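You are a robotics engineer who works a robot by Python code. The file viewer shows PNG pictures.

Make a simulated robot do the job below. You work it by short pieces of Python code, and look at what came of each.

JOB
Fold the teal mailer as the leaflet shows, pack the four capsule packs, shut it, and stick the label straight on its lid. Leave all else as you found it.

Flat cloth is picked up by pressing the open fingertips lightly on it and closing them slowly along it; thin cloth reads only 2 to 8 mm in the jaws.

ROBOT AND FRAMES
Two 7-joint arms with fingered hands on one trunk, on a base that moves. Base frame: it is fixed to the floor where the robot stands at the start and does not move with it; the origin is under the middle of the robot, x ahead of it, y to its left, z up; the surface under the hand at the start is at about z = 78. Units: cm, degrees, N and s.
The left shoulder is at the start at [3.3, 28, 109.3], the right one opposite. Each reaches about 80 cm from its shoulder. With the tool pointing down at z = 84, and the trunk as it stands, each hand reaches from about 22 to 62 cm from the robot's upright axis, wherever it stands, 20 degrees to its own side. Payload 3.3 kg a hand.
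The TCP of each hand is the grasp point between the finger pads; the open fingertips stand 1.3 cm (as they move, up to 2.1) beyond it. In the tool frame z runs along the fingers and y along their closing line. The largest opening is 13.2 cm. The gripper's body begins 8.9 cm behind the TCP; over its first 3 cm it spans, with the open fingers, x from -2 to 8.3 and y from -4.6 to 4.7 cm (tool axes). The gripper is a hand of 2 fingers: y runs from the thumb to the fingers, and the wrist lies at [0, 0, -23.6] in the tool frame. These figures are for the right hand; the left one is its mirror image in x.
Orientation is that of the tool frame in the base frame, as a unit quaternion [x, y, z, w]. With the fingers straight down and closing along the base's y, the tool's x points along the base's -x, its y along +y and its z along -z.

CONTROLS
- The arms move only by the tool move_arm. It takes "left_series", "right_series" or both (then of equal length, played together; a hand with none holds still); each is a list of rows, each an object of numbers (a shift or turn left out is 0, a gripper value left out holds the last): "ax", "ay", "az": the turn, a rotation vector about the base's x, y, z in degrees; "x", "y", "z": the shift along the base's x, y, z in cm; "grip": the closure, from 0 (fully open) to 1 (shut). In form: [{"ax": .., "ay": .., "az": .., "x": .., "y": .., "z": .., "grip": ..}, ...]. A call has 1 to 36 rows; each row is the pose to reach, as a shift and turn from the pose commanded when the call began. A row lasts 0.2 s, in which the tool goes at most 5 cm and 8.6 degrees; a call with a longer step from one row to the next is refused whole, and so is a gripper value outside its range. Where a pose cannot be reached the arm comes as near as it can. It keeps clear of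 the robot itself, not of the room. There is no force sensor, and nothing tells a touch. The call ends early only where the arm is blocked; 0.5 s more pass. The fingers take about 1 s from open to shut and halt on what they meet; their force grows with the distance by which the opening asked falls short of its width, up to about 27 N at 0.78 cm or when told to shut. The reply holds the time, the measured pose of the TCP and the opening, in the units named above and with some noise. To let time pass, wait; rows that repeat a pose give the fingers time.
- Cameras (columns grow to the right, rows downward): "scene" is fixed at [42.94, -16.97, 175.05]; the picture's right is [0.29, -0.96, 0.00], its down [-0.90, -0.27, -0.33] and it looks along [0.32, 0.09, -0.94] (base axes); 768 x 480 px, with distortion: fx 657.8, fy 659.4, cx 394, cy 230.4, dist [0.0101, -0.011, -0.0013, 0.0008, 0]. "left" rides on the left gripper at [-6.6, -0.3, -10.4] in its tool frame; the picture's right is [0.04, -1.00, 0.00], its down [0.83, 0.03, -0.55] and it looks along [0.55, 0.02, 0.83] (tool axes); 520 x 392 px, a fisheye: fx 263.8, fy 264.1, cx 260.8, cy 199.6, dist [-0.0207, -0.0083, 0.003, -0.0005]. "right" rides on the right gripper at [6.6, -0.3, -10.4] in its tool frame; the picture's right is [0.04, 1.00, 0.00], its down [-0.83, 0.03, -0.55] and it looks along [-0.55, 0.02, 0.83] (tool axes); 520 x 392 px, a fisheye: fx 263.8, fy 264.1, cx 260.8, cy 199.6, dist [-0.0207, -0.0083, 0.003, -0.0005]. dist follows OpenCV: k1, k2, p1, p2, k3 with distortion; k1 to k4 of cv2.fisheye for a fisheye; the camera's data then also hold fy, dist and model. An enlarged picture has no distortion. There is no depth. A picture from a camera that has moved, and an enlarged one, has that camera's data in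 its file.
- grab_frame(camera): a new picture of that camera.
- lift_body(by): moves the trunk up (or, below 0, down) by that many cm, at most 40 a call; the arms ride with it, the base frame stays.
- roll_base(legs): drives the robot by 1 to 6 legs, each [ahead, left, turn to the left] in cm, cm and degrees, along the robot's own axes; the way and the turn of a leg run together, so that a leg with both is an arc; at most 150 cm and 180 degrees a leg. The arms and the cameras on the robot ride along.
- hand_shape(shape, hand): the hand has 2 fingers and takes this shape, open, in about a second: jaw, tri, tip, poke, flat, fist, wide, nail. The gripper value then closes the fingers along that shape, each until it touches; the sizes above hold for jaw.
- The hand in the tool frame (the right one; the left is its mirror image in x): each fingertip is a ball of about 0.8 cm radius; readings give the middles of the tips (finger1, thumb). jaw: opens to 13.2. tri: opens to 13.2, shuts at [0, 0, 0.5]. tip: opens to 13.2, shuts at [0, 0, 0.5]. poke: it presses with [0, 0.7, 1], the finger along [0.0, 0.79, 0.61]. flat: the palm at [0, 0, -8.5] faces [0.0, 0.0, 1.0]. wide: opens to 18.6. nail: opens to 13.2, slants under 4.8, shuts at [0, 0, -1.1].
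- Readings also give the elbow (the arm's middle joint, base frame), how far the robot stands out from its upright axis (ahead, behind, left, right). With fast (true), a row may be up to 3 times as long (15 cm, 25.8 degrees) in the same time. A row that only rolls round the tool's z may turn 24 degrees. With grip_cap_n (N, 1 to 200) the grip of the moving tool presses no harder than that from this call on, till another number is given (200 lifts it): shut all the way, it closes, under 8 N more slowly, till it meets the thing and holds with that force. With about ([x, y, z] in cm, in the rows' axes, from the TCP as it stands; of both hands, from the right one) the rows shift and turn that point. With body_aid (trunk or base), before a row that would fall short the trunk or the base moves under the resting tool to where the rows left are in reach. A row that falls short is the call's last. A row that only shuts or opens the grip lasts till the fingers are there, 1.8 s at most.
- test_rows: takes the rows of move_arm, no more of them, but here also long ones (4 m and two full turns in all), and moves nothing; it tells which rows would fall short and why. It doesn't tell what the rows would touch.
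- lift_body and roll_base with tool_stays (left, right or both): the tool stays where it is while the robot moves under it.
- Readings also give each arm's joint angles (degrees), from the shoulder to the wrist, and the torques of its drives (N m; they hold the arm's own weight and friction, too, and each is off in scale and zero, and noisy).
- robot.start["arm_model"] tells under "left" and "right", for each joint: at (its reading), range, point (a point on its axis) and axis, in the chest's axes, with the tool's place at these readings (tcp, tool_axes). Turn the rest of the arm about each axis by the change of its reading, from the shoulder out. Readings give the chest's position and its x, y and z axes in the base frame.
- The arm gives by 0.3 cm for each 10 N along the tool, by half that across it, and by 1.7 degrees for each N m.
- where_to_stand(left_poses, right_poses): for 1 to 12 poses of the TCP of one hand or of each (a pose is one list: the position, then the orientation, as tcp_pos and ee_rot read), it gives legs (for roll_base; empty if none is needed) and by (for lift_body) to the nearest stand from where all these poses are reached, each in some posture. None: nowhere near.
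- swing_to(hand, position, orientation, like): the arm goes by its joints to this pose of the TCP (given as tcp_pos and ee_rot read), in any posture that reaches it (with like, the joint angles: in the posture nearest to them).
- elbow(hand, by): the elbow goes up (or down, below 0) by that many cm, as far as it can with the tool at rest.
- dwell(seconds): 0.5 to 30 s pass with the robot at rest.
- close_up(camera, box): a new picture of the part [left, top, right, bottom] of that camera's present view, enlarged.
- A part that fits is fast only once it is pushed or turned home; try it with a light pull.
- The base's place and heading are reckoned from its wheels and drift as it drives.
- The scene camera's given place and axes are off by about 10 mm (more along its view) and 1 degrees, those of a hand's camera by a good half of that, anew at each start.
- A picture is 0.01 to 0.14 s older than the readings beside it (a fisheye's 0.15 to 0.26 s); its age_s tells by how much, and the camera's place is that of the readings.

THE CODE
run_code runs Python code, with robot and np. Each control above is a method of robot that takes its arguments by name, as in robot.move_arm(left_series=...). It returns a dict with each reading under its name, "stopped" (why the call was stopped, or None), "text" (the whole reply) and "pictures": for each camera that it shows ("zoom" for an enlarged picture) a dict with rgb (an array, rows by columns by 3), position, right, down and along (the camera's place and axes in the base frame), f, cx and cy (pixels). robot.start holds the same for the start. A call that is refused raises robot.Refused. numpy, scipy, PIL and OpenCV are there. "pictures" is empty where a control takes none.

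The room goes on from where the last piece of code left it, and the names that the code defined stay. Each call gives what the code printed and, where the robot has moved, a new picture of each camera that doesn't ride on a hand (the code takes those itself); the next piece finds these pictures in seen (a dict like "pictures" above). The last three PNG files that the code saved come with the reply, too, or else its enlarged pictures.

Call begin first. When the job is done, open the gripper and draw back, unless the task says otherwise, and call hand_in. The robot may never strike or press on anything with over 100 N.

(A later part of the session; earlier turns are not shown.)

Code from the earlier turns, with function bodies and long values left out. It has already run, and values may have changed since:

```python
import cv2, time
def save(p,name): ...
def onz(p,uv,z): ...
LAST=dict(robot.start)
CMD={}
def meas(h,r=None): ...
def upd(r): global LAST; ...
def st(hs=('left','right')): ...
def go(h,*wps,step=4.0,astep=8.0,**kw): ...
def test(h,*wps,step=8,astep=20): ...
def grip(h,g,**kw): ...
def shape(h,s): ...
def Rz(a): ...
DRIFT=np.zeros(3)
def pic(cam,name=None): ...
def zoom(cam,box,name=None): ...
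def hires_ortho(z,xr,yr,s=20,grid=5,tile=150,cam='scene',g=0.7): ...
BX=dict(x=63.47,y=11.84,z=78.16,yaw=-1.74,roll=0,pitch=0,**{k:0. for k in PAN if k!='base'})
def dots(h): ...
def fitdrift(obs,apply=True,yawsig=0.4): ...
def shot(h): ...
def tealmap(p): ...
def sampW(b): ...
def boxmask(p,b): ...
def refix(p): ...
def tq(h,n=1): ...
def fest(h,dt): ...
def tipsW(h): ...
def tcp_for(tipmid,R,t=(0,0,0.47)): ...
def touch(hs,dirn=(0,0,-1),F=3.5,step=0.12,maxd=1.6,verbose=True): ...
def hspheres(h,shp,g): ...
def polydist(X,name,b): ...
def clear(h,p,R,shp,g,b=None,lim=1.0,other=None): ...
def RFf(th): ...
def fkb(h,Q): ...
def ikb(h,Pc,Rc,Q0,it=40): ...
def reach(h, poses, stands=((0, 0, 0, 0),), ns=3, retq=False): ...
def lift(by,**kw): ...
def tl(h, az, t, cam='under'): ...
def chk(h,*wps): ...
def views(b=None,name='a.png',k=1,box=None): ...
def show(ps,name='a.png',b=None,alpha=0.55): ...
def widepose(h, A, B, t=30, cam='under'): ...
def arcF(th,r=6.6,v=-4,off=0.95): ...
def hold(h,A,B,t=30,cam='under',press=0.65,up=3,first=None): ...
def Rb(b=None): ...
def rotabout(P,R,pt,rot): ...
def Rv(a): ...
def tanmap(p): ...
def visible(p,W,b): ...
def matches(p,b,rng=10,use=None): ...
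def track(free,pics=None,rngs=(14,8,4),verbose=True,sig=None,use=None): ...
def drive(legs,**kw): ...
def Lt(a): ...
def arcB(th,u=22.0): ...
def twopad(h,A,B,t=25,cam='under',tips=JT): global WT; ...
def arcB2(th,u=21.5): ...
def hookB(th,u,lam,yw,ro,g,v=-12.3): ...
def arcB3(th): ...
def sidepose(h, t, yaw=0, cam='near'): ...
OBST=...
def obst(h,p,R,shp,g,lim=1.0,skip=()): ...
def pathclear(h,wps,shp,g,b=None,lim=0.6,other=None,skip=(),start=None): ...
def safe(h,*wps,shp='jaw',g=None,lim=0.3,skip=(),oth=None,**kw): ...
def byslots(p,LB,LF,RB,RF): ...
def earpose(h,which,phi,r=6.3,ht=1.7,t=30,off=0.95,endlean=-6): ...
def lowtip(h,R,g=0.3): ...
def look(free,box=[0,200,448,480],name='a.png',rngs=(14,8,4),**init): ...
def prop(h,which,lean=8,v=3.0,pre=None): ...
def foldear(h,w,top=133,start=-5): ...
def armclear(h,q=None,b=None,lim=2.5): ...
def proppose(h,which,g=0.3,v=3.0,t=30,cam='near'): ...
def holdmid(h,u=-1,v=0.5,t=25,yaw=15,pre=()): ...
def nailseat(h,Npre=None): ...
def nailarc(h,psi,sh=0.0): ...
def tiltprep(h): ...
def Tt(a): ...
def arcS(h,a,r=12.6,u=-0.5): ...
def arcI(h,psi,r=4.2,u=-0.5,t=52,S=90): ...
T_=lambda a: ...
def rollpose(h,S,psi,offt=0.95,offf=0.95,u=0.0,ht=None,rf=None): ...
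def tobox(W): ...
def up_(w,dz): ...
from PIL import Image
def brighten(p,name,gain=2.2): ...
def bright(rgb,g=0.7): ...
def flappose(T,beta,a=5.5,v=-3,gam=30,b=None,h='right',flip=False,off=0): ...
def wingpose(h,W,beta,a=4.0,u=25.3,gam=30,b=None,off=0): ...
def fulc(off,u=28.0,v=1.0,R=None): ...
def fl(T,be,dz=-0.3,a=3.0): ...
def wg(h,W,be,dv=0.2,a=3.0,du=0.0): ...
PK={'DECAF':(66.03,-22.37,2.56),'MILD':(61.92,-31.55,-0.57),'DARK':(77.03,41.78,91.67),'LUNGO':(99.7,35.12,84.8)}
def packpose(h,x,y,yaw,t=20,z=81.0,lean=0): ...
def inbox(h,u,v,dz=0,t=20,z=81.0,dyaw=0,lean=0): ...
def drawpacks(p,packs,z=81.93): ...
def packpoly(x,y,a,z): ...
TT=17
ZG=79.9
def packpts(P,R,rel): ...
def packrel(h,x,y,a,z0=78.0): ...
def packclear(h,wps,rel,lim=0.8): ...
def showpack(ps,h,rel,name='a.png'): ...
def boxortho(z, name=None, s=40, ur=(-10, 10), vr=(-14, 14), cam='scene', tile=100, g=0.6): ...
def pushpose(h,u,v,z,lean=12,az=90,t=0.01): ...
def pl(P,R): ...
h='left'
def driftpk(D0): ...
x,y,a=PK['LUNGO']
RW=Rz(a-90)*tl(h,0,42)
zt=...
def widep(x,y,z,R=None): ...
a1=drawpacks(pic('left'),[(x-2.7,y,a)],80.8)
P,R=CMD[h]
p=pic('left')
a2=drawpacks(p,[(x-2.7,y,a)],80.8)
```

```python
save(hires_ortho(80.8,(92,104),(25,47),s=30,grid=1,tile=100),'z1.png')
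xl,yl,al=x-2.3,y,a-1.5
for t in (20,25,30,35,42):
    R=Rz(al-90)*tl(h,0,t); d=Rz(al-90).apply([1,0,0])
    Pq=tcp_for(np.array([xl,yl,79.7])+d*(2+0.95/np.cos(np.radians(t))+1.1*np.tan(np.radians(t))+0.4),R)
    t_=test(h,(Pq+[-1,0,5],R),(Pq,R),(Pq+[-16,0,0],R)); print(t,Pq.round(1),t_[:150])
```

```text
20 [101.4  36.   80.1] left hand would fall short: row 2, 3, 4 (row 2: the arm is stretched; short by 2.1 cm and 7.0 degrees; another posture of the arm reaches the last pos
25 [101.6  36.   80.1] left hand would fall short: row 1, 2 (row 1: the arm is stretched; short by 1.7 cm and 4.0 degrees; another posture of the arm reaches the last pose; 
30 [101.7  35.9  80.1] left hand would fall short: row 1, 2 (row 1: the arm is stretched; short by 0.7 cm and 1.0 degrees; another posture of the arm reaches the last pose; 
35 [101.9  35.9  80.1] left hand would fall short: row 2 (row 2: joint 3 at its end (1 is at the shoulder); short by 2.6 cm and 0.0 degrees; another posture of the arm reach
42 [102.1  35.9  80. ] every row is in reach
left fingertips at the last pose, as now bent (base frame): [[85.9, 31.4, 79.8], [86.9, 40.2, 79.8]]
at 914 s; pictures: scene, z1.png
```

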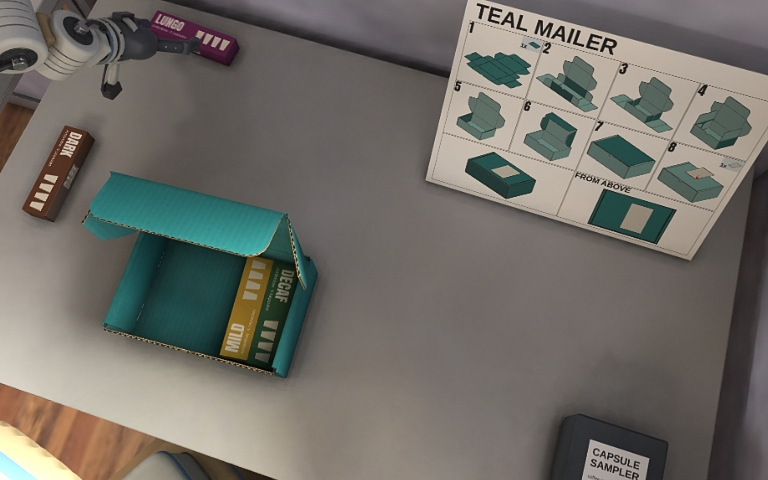

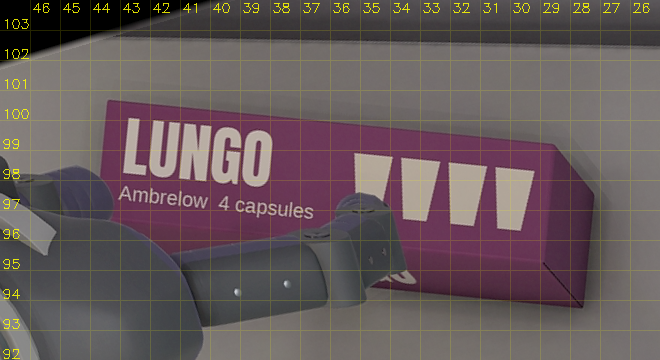

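```python
xl,yl,al=97.94,36.17,84.2; t=42
R=Rz(al-90)*tl(h,0,t); d=Rz(al-90).apply([1,0,0])
Pq=tcp_for(np.array([xl,yl,79.9])+d*(2+0.95/np.cos(np.radians(t))+0.9*np.tan(np.radians(t))+0.45),R)
OBST['LUNGO']=(xl,yl,al,14.92,3.98,2.8)
safe(h,(Pq+[-1,0,5],R),(Pq+[0,0,2],R),(Pq,R),step=2,lim=-0.4); print(tipsW(h).round(2))
go(h,(Pq+[-5,0,0],R),step=1.0); upd(robot.dwell(seconds=0.5)); a1=bright(pic('left')['rgb']); print((meas(h)[0]-CMD[h][0]).round(2))
Image.fromarray(a1).save('z2.png')
```

```text
[[101.81  31.26  80.09]
 [102.72  40.15  80.15]]
[-0.26 -0.01  0.01]
at 918 s; pictures: scene, z2.png
```

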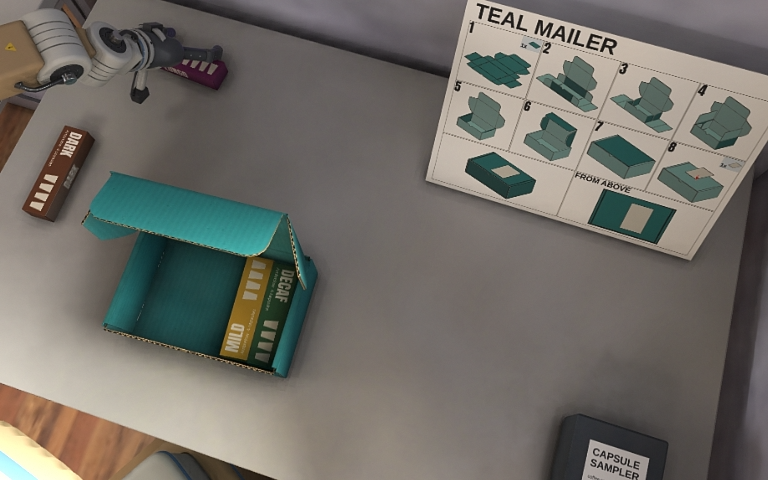

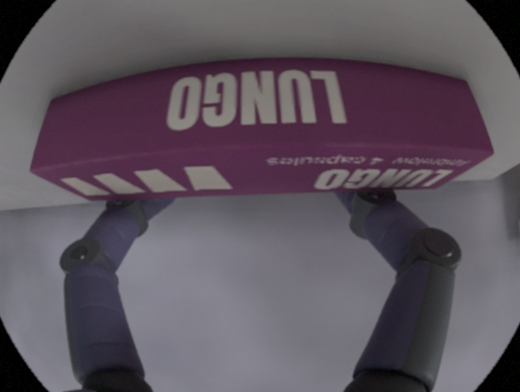

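```python
OBST.pop('LUNGO')
safe(h,(Pq+[-16,0,0],R),step=1.2,lim=0.3); print(armclear(h,lim=4))
safe(h,(Pq+[-15,0,1],R),(Pq+[-15,0,6],R),([84,44,92],tl(h,50,30)),step=2.5,lim=0.3)
save(hires_ortho(80.8,(76,90),(25,47),s=35,grid=1,tile=100),'z1.png')
```

```text
[]
at 923 s; pictures: scene, z1.png
```

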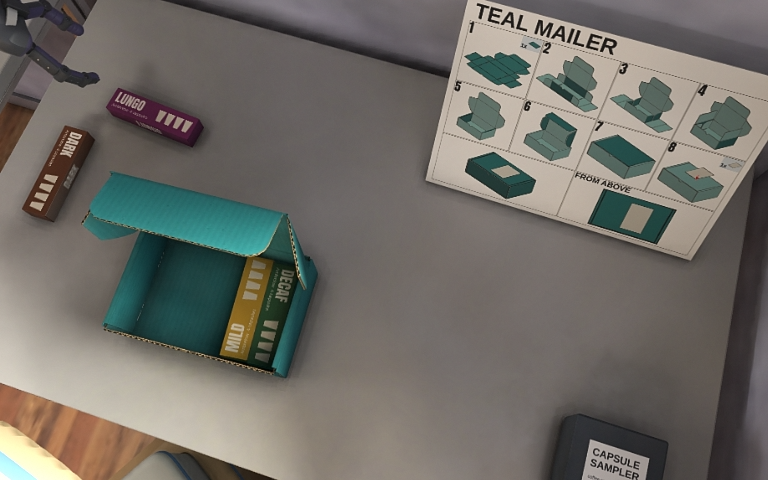

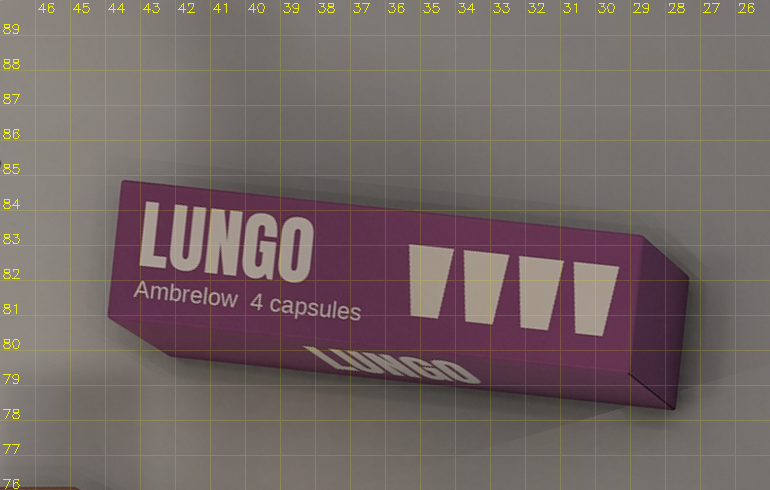

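```python
PK['LUNGO']=(82.1,36.28,83.9); x,y,a=PK['LUNGO']; ad=a-180
safe(h,packpose(h,x,y,ad,t=TT,z=85)+(0.55,),step=3,lim=0.5)
safe(h,packpose(h,x,y,ad,t=TT,z=ZG),step=2,lim=0.3); grip(h,1.0,grip_cap_n=10); upd(robot.dwell(seconds=0.5)); print(LAST['left_opening'],tipsW(h).round(2),(meas(h)[0]-CMD[h][0]).round(2))
a1=drawpacks(pic('left'),[PK['LUNGO']],80.8); Image.fromarray(cv2.resize(a1,None,fx=1.5,fy=1.5)).save('z2.png')
Pm,Rm=meas(h); tm=tipsW(h).mean(0)
REL=(Rm.inv().apply(np.array([tm[0],y,78.0])-Pm),Rm.inv()*Rz(ad)); print(REL[0],packrel(h,x,y,ad)[0])
wps=[packpose(h,x,y,ad,t=TT,z=84),packpose(h,78,39,-50,t=TT,z=87),packpose(h,73,40,0,t=TT,z=88)]
safe(h,*wps,step=2.5,lim=0.5)
lift(17,tool_stays='left')
hd=LAST['robot x, y, heading'][2]
drive([[0,0,-hd]],tool_stays='left')
bx=LAST['robot x, y, heading']; drive([[16.5-bx[0],12.0-bx[1],0]],tool_stays='left'); st()
```

```text
3.66 [[79.53 36.36 79.81]
 [84.47 35.81 79.9 ]] [-0.03 -0.21 -0.08]
[-0.72  0.08  2.15] [-0.56  0.    2.29]
lift None [16.93, 16.29, 131.99] [0.8592, -0.5116, -0.0073]
drive None [16.37, 16.36, -0.8]
drive None [16.65, 11.8, -0.8]
left p [73.19 39.17 88.61] err [0. 0. 0.] rerr [0. 0. 0.] z [ 0.29 -0.   -0.96] y [-0.01 -1.   -0.  ] open 3.62 q [81.4, 17.5, -117.4, 49.4, -47.6, 1.6, 38.8]
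right p [ 53.98 -19.03 103.71] err [0. 0. 0.] rerr [0. 0. 0.] z [ 0.5   0.41 -0.77] y [-0.63  0.77 -0.  ] open 4.45 q [26.4, 79.5, -32.8, 130.1, -50.3, -12.3, -3.3]
at 943 s; pictures: scene, z2.png
```

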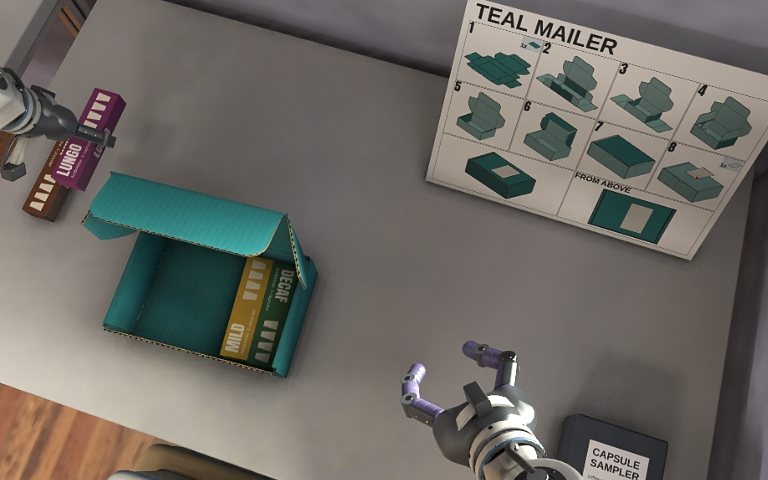

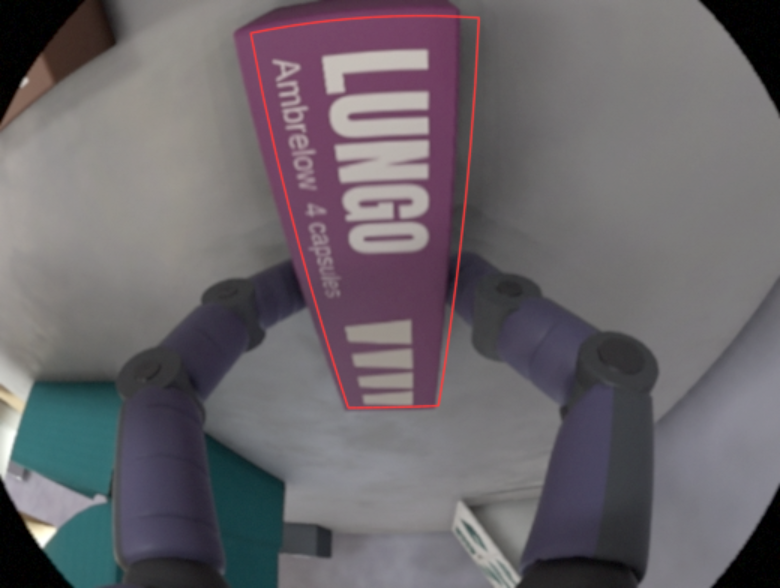

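```python
safe('right',([66,-10,96],tl('right',30,55),0.0),lim=1,g=0.0,grip_cap_n=25); grip('right',0.0)
o1,i1=dots('right')
safe('right',([50,-8,95],tl('right',40,55)),lim=1)
o2,i2=dots('right'); Image.fromarray(np.vstack([i1,i2])).save('z1.png'); print(len(o1),len(o2))
D0=np.array(DRIFT); fitdrift(o1+o2,yawsig=0.6); driftpk(D0); print(DRIFT,BX['x'],BX['y'],BX['yaw'])
safe('right',([52,-14,96],None,0.6),lim=1)
_=boxortho(86.0,'r1.png',s=45); print(LAST['left_opening'])
```

```text
3 4
drift change [ 0.01 -0.32  0.06] res [0.01 0.03 0.02 0.02 0.11 0.04 0.01]
[-0.43 -0.08  0.22] 56.375157387183805 14.33115087453604 2.339099312514391
3.43
at 950 s; pictures: scene, z1.png, r1.png
```

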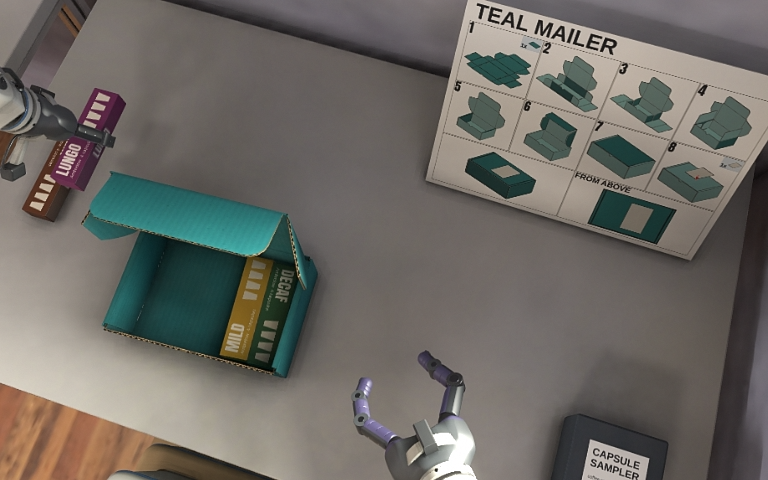

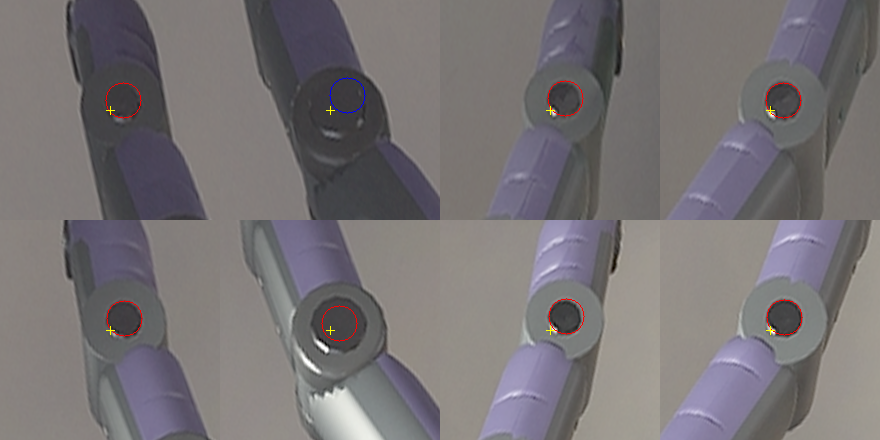

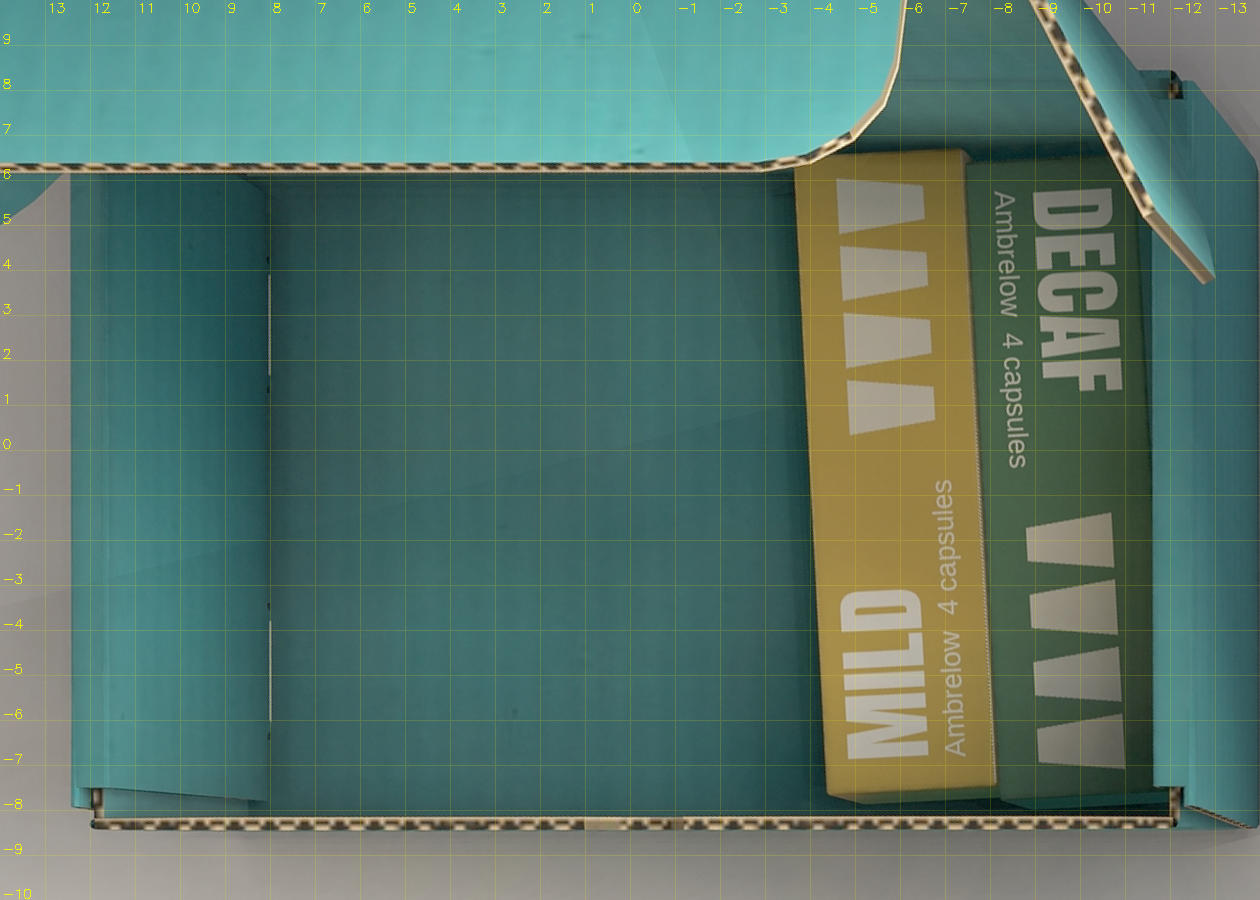

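```python
BX['x']+=0.17; BX['y']-=0.05
h='left'; V=3.9
wps=[packpose(h,62,39,0,t=TT,z=89.3),packpose(h,51,36,-8,t=TT,z=89.3),inbox(h,-7.5,12,9,TT,ZG),inbox(h,-7.5,V,9,TT,ZG),inbox(h,-0.1,V,8.7,TT,ZG)]
print(packclear(h,wps,REL)); print(test(h,*wps,inbox(h,0.3,V,0,TT,ZG),step=4,astep=8)[:300])
safe(h,*wps,step=3.5,lim=0.6); print(armclear(h))
upd(robot.dwell(seconds=0.6)); showpack([pic('left'),pic('right')],h,REL,'b1.png'); st()
```

```text
{}
every row is in reach
left fingertips at the last pose, as now bent (base frame): [[56.7, 15.7, 80.1], [56.5, 20.8, 80.1]]
[]
left p [55.99 18.27 89.19] err [-0.16  0.1  -0.14] rerr [-0.09 -0.14 -0.15] z [ 0.29  0.01 -0.96] y [ 0.04 -1.    0.  ] open 3.61 q [83.8, -2.4, -116.5, 87.4, -64.3, -22.6, 93.4]
right p [ 52.07 -14.08  96.04] err [ 0.07 -0.08  0.04] rerr [ 0.01 -0.09 -0.21] z [ 0.63  0.52 -0.57] y [-0.64  0.77 -0.  ] open 5.2 q [-4.7, 71.7, -37.3, 124.7, -6.8, -14.4, -37.5]
at 955 s; pictures: scene, b1.png
```

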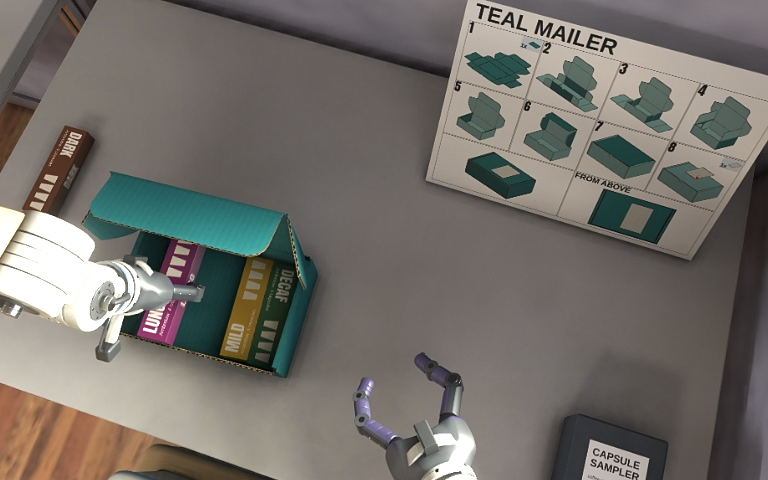

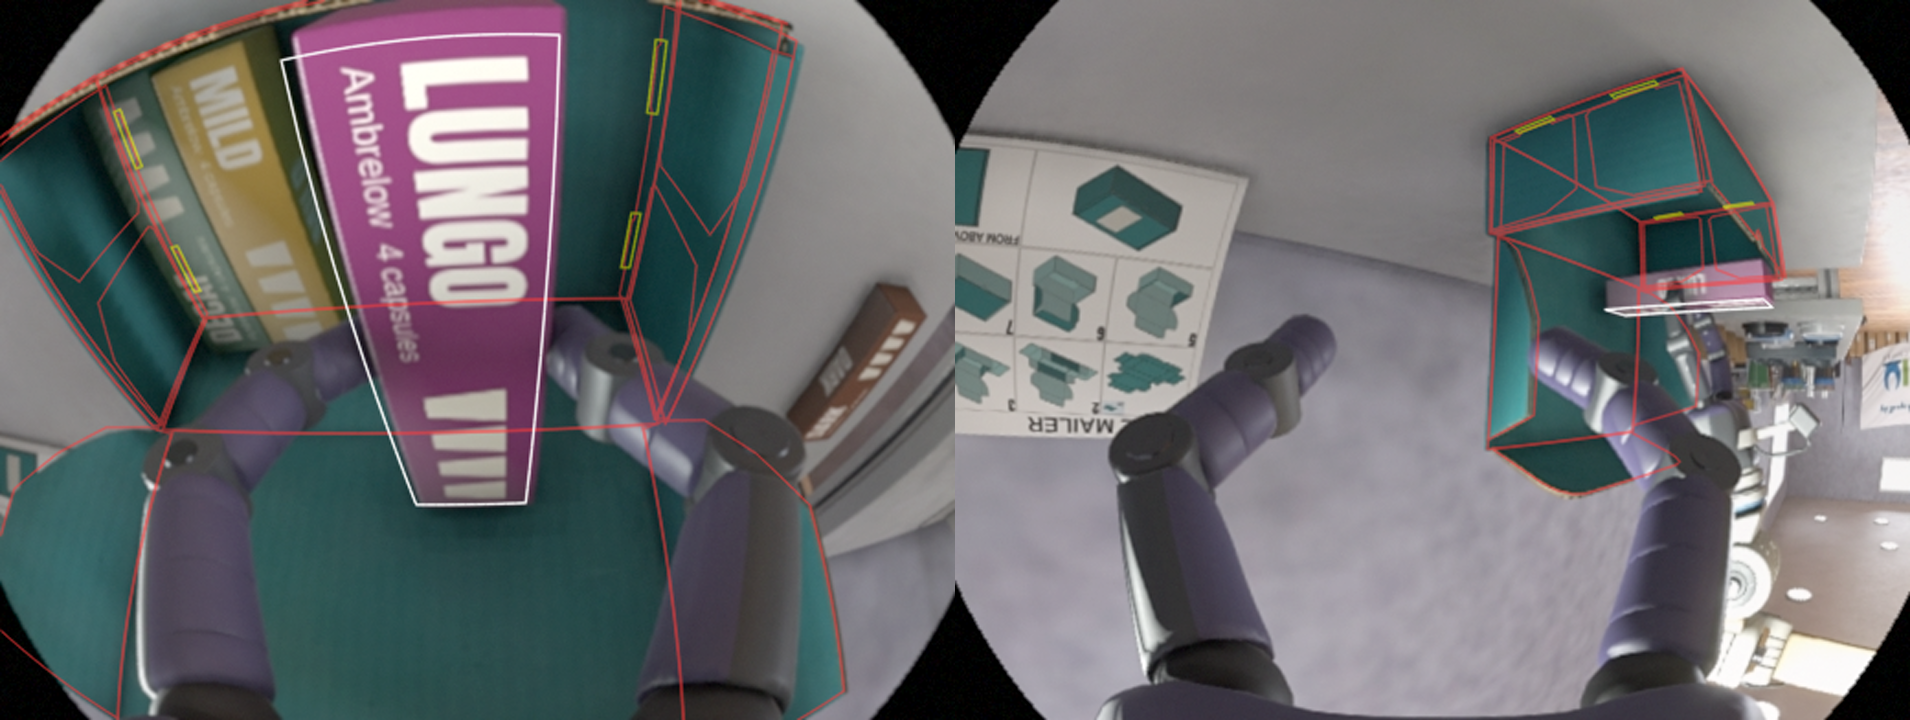

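```python
p=pic('left'); k=720/392; zt=tipsW(h).mean(0)[2]+(80.8-79.86)
for uv in ((293,35),(565,5),(418,503),(532,502)): print(tobox(onz(p,(uv[0]/k,uv[1]/k),zt)).round(2))
print(tobox(tipsW(h)).round(2))
q=zoom('scene',[110,210,260,360]); Image.fromarray(bright(q['rgb'])).save('z1.png'); print(q['rgb'].shape)
_=boxortho(zt,'r1.png',s=40,vr=(-2,10))
```

```text
[[-8.26  2.2  11.54]]
[[-8.36  6.01 11.54]]
[[ 7.05  2.01 11.54]]
[[ 7.17  6.17 11.54]]
[[-0.28  1.46 10.59]
 [-0.29  6.45 10.6 ]]
(480, 768, 3)
at 955 s; pictures: z1.png, r1.png
```

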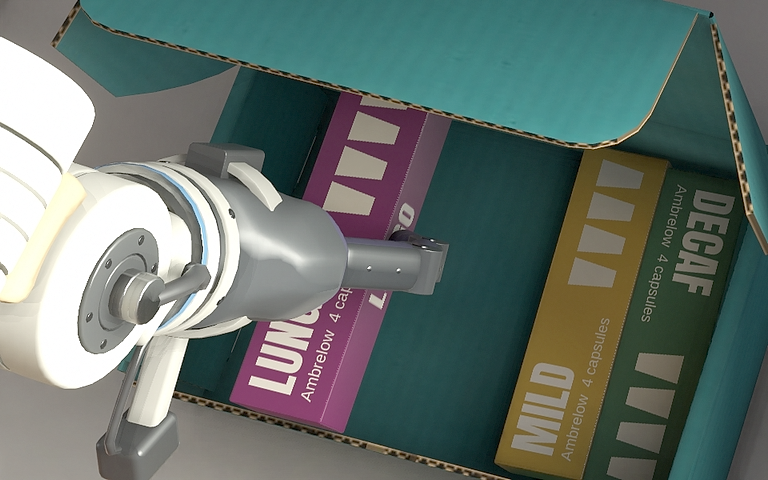

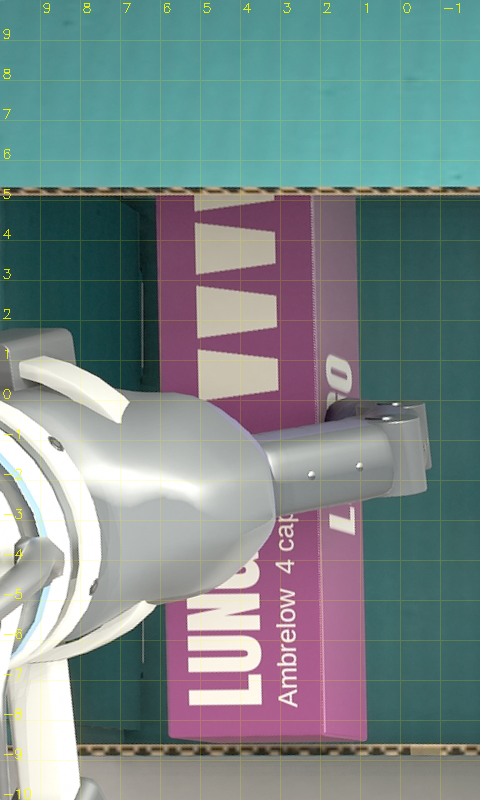

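```python
safe(h,inbox(h,0.7,V,8.6,TT,ZG,dyaw=-0.8),inbox(h,0.8,V,6.5,TT,ZG,dyaw=-0.8),inbox(h,0.9,V,4,TT,ZG,dyaw=-0.8),step=1.0,lim=0.5)
upd(robot.dwell(seconds=0.5)); a1=bright(pic('left')['rgb']); print((meas(h)[0]-CMD[h][0]).round(2))
zt=tipsW(h).mean(0)[2]+(80.8-79.86); im=boxortho(zt,None,s=30,vr=(-2,10))
Image.fromarray(np.hstack([np.pad(a1,((0,600-392),(0,0),(0,0))),im])).save('z1.png')
```

```text
[-0.14  0.16 -0.2 ]
at 957 s; pictures: scene, z1.png
```

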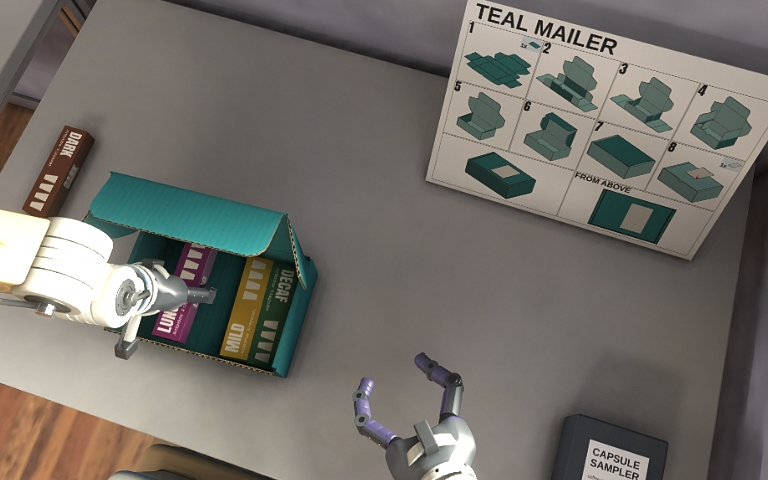

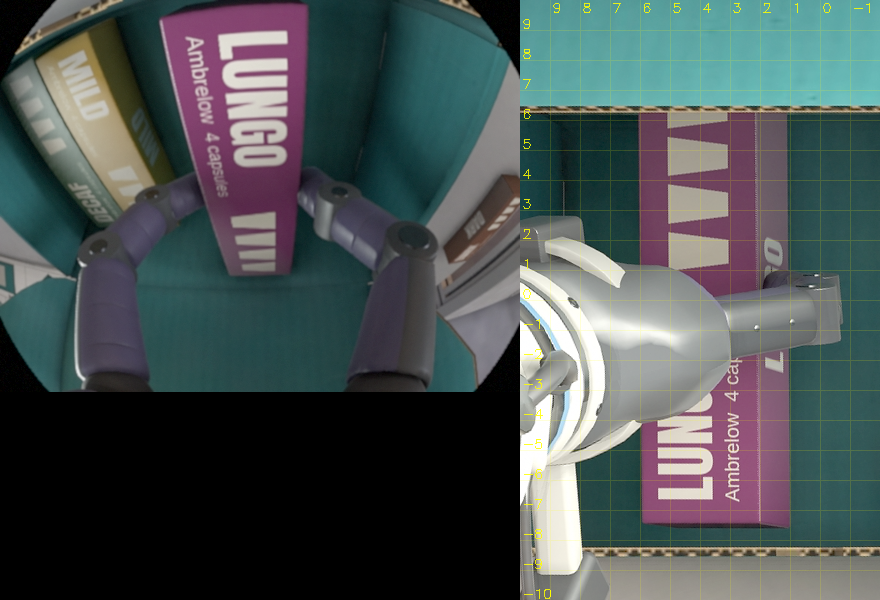

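```python
safe(h,inbox(h,1.05,V,0.25,TT,ZG,dyaw=-0.8),inbox(h,1.2,V,0.12,TT,ZG,dyaw=-0.8),step=1.0,lim=0.3); print((meas(h)[0]-CMD[h][0]).round(2))
grip(h,0.66)
safe(h,inbox(h,0.9,V-0.2,2,TT,ZG),inbox(h,-0.5,2,6,TT,ZG),step=2,lim=0.3)
t=6
wps=[inbox(h,-2,2,7,TT,ZG),(inbox(h,-2,2,7,TT,ZG)[0],Rv(-15)*Rb()*tl(h,45,t)),pushpose(h,-2,1,87,t=t),pushpose(h,0.3,0.2,83,t=t),pushpose(h,0.4,0.2,80.25,t=t)]
print(test(h,*wps,pushpose(h,0.4,5.6,80.25,t=t),step=3,astep=8)[:300]); print(pathclear(h,wps+[pushpose(h,0.4,5.6,80.25,t=t)],'jaw',0.66,lim=1.5))
safe(h,*wps,step=2.5,lim=0.25); print(armclear(h,lim=1.5),tobox(tipsW(h)).round(2))
safe(h,pushpose(h,0.5,5.55,80.25,t=t),step=0.7,lim=0.25); print(tobox(tipsW(h)).round(2),armclear(h,lim=1.5))
safe(h,pushpose(h,0.3,4.8,80.5,t=t),pushpose(h,0,4.5,84,t=t),pushpose(h,-4,5,89,t=t),pushpose(h,-6,14,92,t=15),pushpose(h,-4,26,91,t=20,az=45),packpose(h,*PK['DARK'],t=TT,z=86)+(0.55,),step=3,lim=0.25)
_=boxortho(81.08,'r1.png',s=45)
Image.fromarray(cv2.resize(drawpacks(pic('left'),[PK['DARK']],80.8),None,fx=1.5,fy=1.5)).save('z2.png')
```

```text
[-0.3   0.11 -0.01]
every row is in reach
left fingertips at the last pose, as now bent (base frame): [[53.7, 19.9, 79.5], [59.5, 20.2, 80.8]]
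{'F': (1.37, 'f1', 29), 'base': (0.5, 'ftip', 29), 'table': (0.74, 'ftip', 29)}
[] [[-2.76  0.3   1.21]
 [ 3.11  0.24  2.57]]
[[-2.53  5.68  1.27]
 [ 3.33  5.62  2.64]] []
at 971 s; pictures: scene, r1.png, z2.png
```

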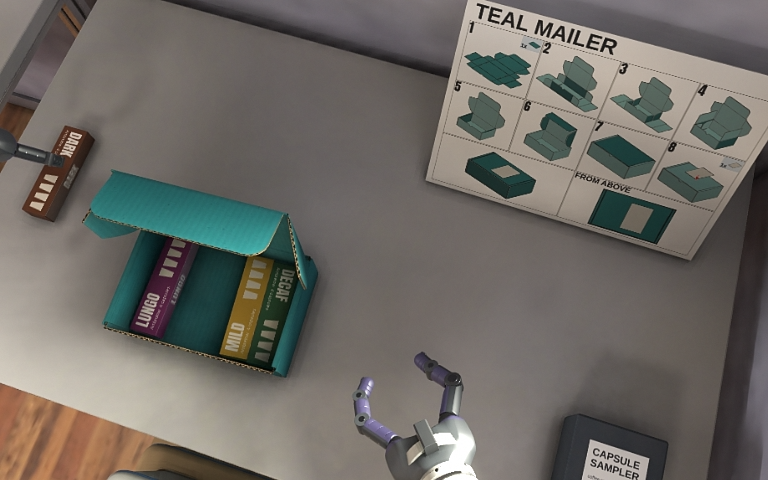

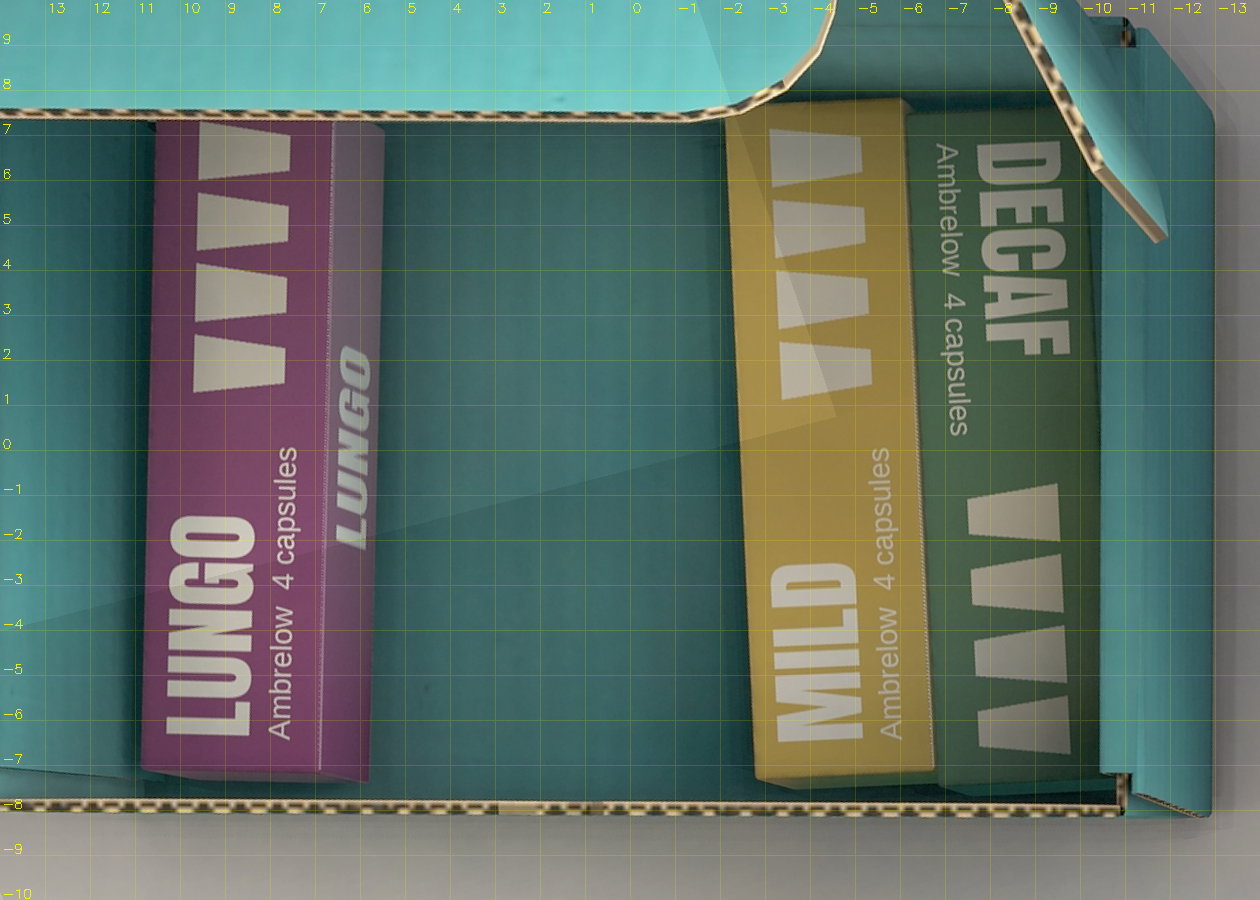

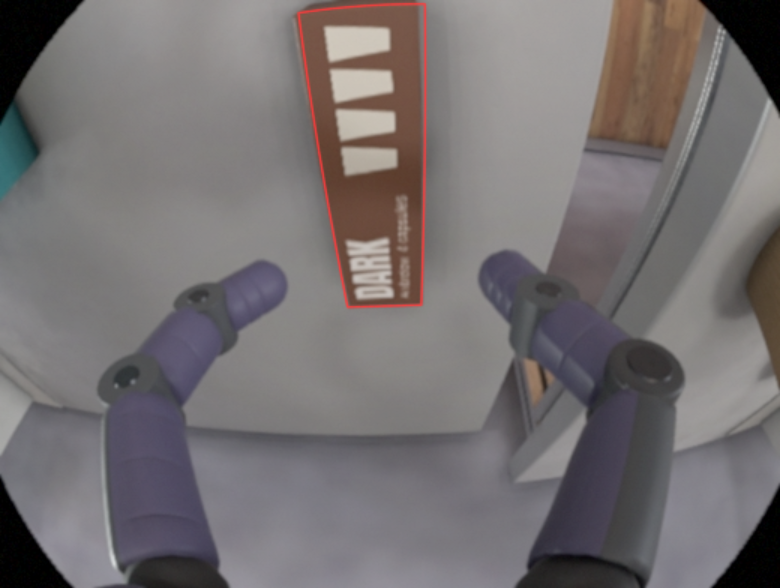

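```python
ZD=80.2; x,y,a=PK['DARK']; x+=0.05; OBST.pop('DARK')
safe(h,packpose(h,x+0.15,y,a,t=TT,z=ZD),step=2,lim=0.3); grip(h,1.0,grip_cap_n=10); upd(robot.dwell(seconds=0.5)); print(LAST['left_opening'],tipsW(h).round(2))
Pm,Rm=meas(h); tm=tipsW(h).mean(0); REL=(Rm.inv().apply(np.array([x,tm[1],78.0])-Pm),Rm.inv()*Rz(a)); dz0=80.8-tm[2]
a1=drawpacks(pic('left'),[(x,y,a)],80.8); Image.fromarray(cv2.resize(a1,None,fx=1.5,fy=1.5)).save('z2.png')
V=2.05
wps=[packpose(h,x,y,a,t=TT,z=84),packpose(h,62,41,0,t=TT,z=89.5),packpose(h,51,36,-8,t=TT,z=89.5),inbox(h,-7.5,12,9,TT,ZD),inbox(h,-7.5,V+1,9,TT,ZD),inbox(h,0.1,V,8.7,TT,ZD)]
print(packclear(h,wps,REL)); print(test(h,*wps,inbox(h,0.3,V,0,TT,ZD),step=4,astep=8)[:300])
safe(h,*wps,step=3.0,lim=0.6); print(armclear(h))
upd(robot.dwell(seconds=0.6)); showpack([pic('left')],h,REL,'b1.png'); st()
zt=tipsW(h).mean(0)[2]+dz0; _=boxortho(zt,'r1.png',s=40,vr=(-4,8))
```

```text
3.63 [[69.15 44.38 80.17]
 [69.11 49.38 80.18]]
{'L': (0.56, 78)}
every row is in reach
left fingertips at the last pose, as now bent (base frame): [[56.7, 13.9, 80.4], [56.5, 19.0, 80.5]]
[]
left p [56.17 16.41 89.56] err [-0.25  0.08 -0.07] rerr [-0.21 -0.14 -0.17] z [ 0.29  0.01 -0.96] y [ 0.04 -1.    0.  ] open 3.64 q [85.4, -6.8, -118.2, 84.2, -63.2, -19.4, 95.0]
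right p [ 52.1  -14.16  96.13] err [ 0.1  -0.16  0.13] rerr [ 0.01 -0.09 -0.21] z [ 0.63  0.52 -0.57] y [-0.64  0.77 -0.  ] open 5.19 q [-4.8, 71.7, -37.3, 124.7, -6.8, -14.4, -37.6]
at 980 s; pictures: scene, z2.png, b1.png, r1.png
```

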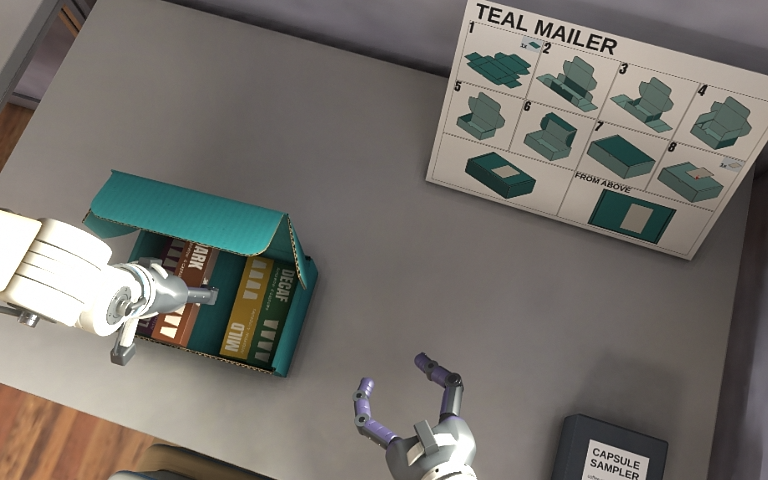

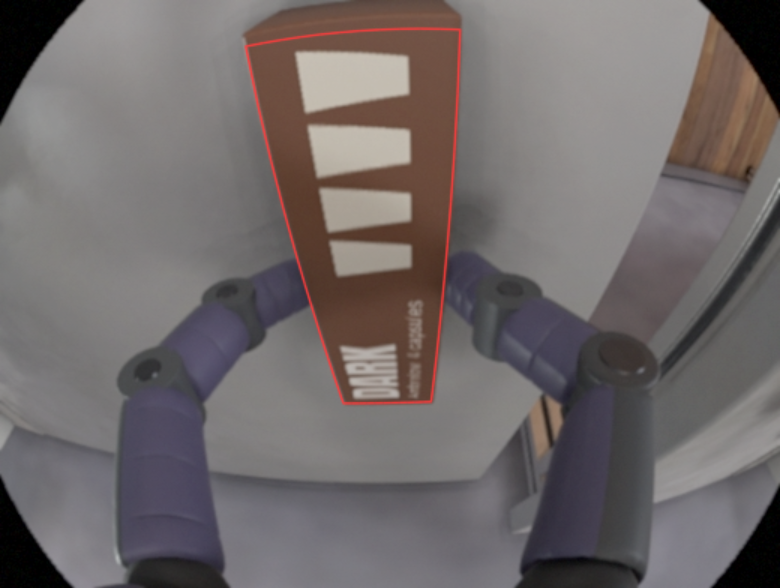

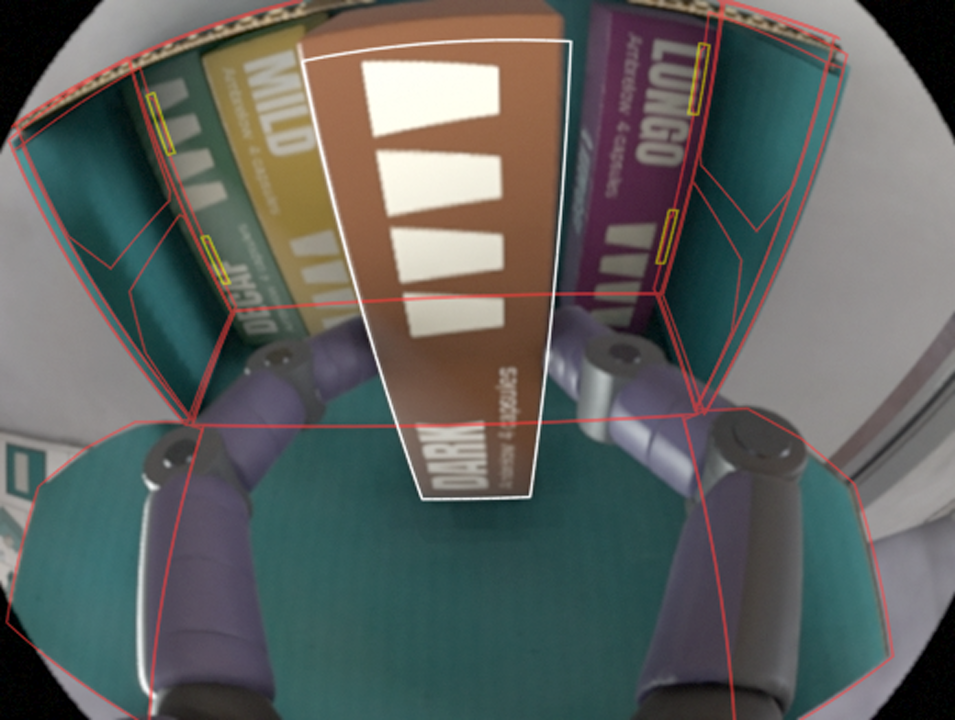

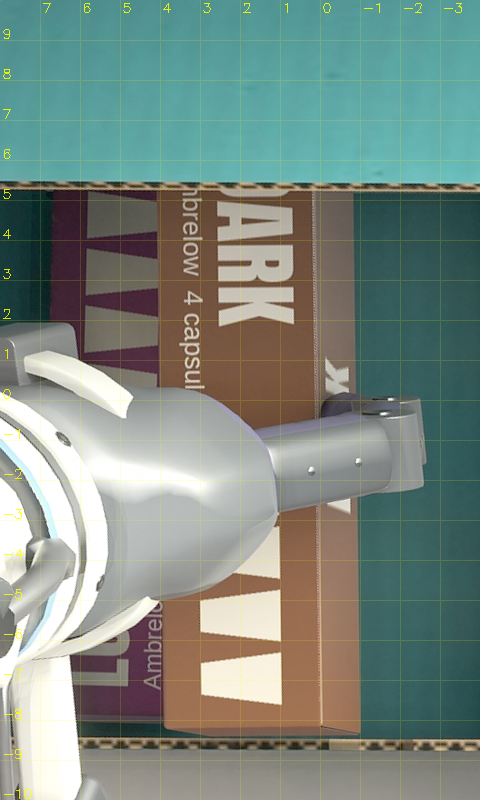

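```python
safe(h,inbox(h,0.7,V,8.6,TT,ZD),inbox(h,0.8,V,6.5,TT,ZD),inbox(h,0.9,V+0.05,3.5,TT,ZD),inbox(h,1.0,V+0.05,1.2,TT,ZD),step=1.0,lim=0.4)
upd(robot.dwell(seconds=0.5)); a1=bright(pic('left')['rgb']); print((meas(h)[0]-CMD[h][0]).round(2),tobox(tipsW(h)).round(2))
safe(h,inbox(h,1.15,V+0.05,0.1,TT,ZD),step=0.5,lim=0.3); upd(robot.dwell(seconds=0.5)); a2=bright(pic('left')['rgb']); print((meas(h)[0]-CMD[h][0]).round(2),tobox(tipsW(h)).round(2))
grip(h,0.685); upd(robot.dwell(seconds=0.5)); print(LAST['left_opening']); a3=bright(pic('left')['rgb'])
Image.fromarray(np.hstack([a1,a2,a3])).save('z1.png')
```

```text
[-0.28  0.07 -0.23] [[ 0.77 -0.35  3.32]
 [ 0.71  4.59  3.27]]
[-0.3   0.07 -0.11] [[ 0.9  -0.34  2.33]
 [ 0.85  4.6   2.29]]
4.07
at 986 s; pictures: scene, z1.png
```

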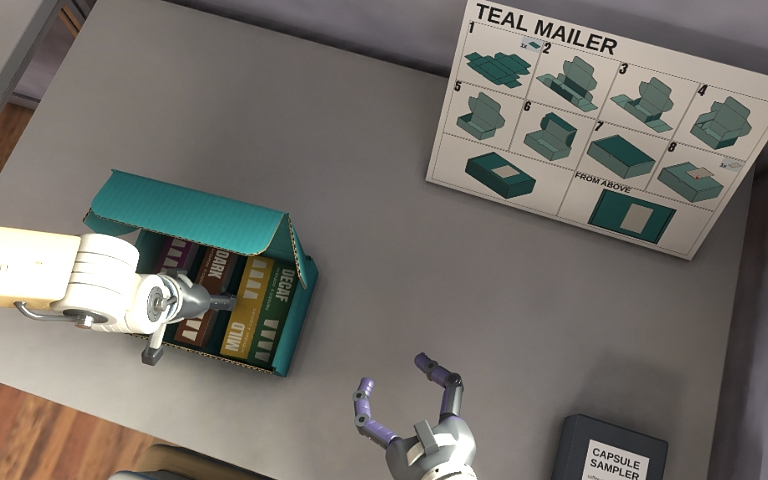

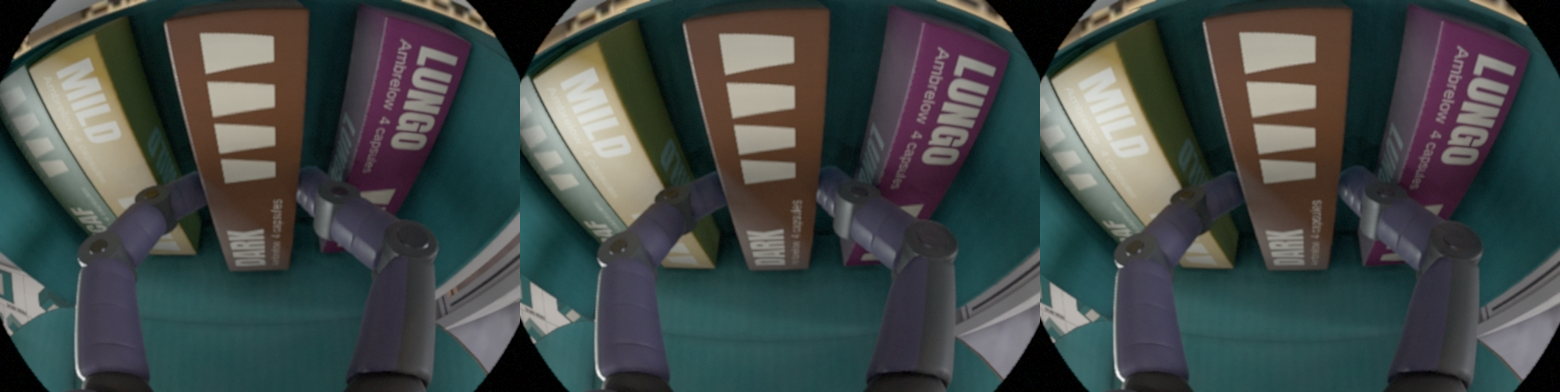

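```python
safe(h,inbox(h,1.1,V+0.05,1.5,TT,ZD),inbox(h,0.3,V+0.05,4,TT,ZD),step=0.8,lim=0.3)
safe(h,inbox(h,-2,3,8,TT,ZD),inbox(h,-7,8,10,TT,ZD),([50,32,92],tl(h,40,35)),step=3,lim=0.3)
_=boxortho(81.08,'r1.png',s=45); _=boxortho(86.0,'r2.png',s=45)
```

```text
at 990 s; pictures: scene, r1.png, r2.png
```

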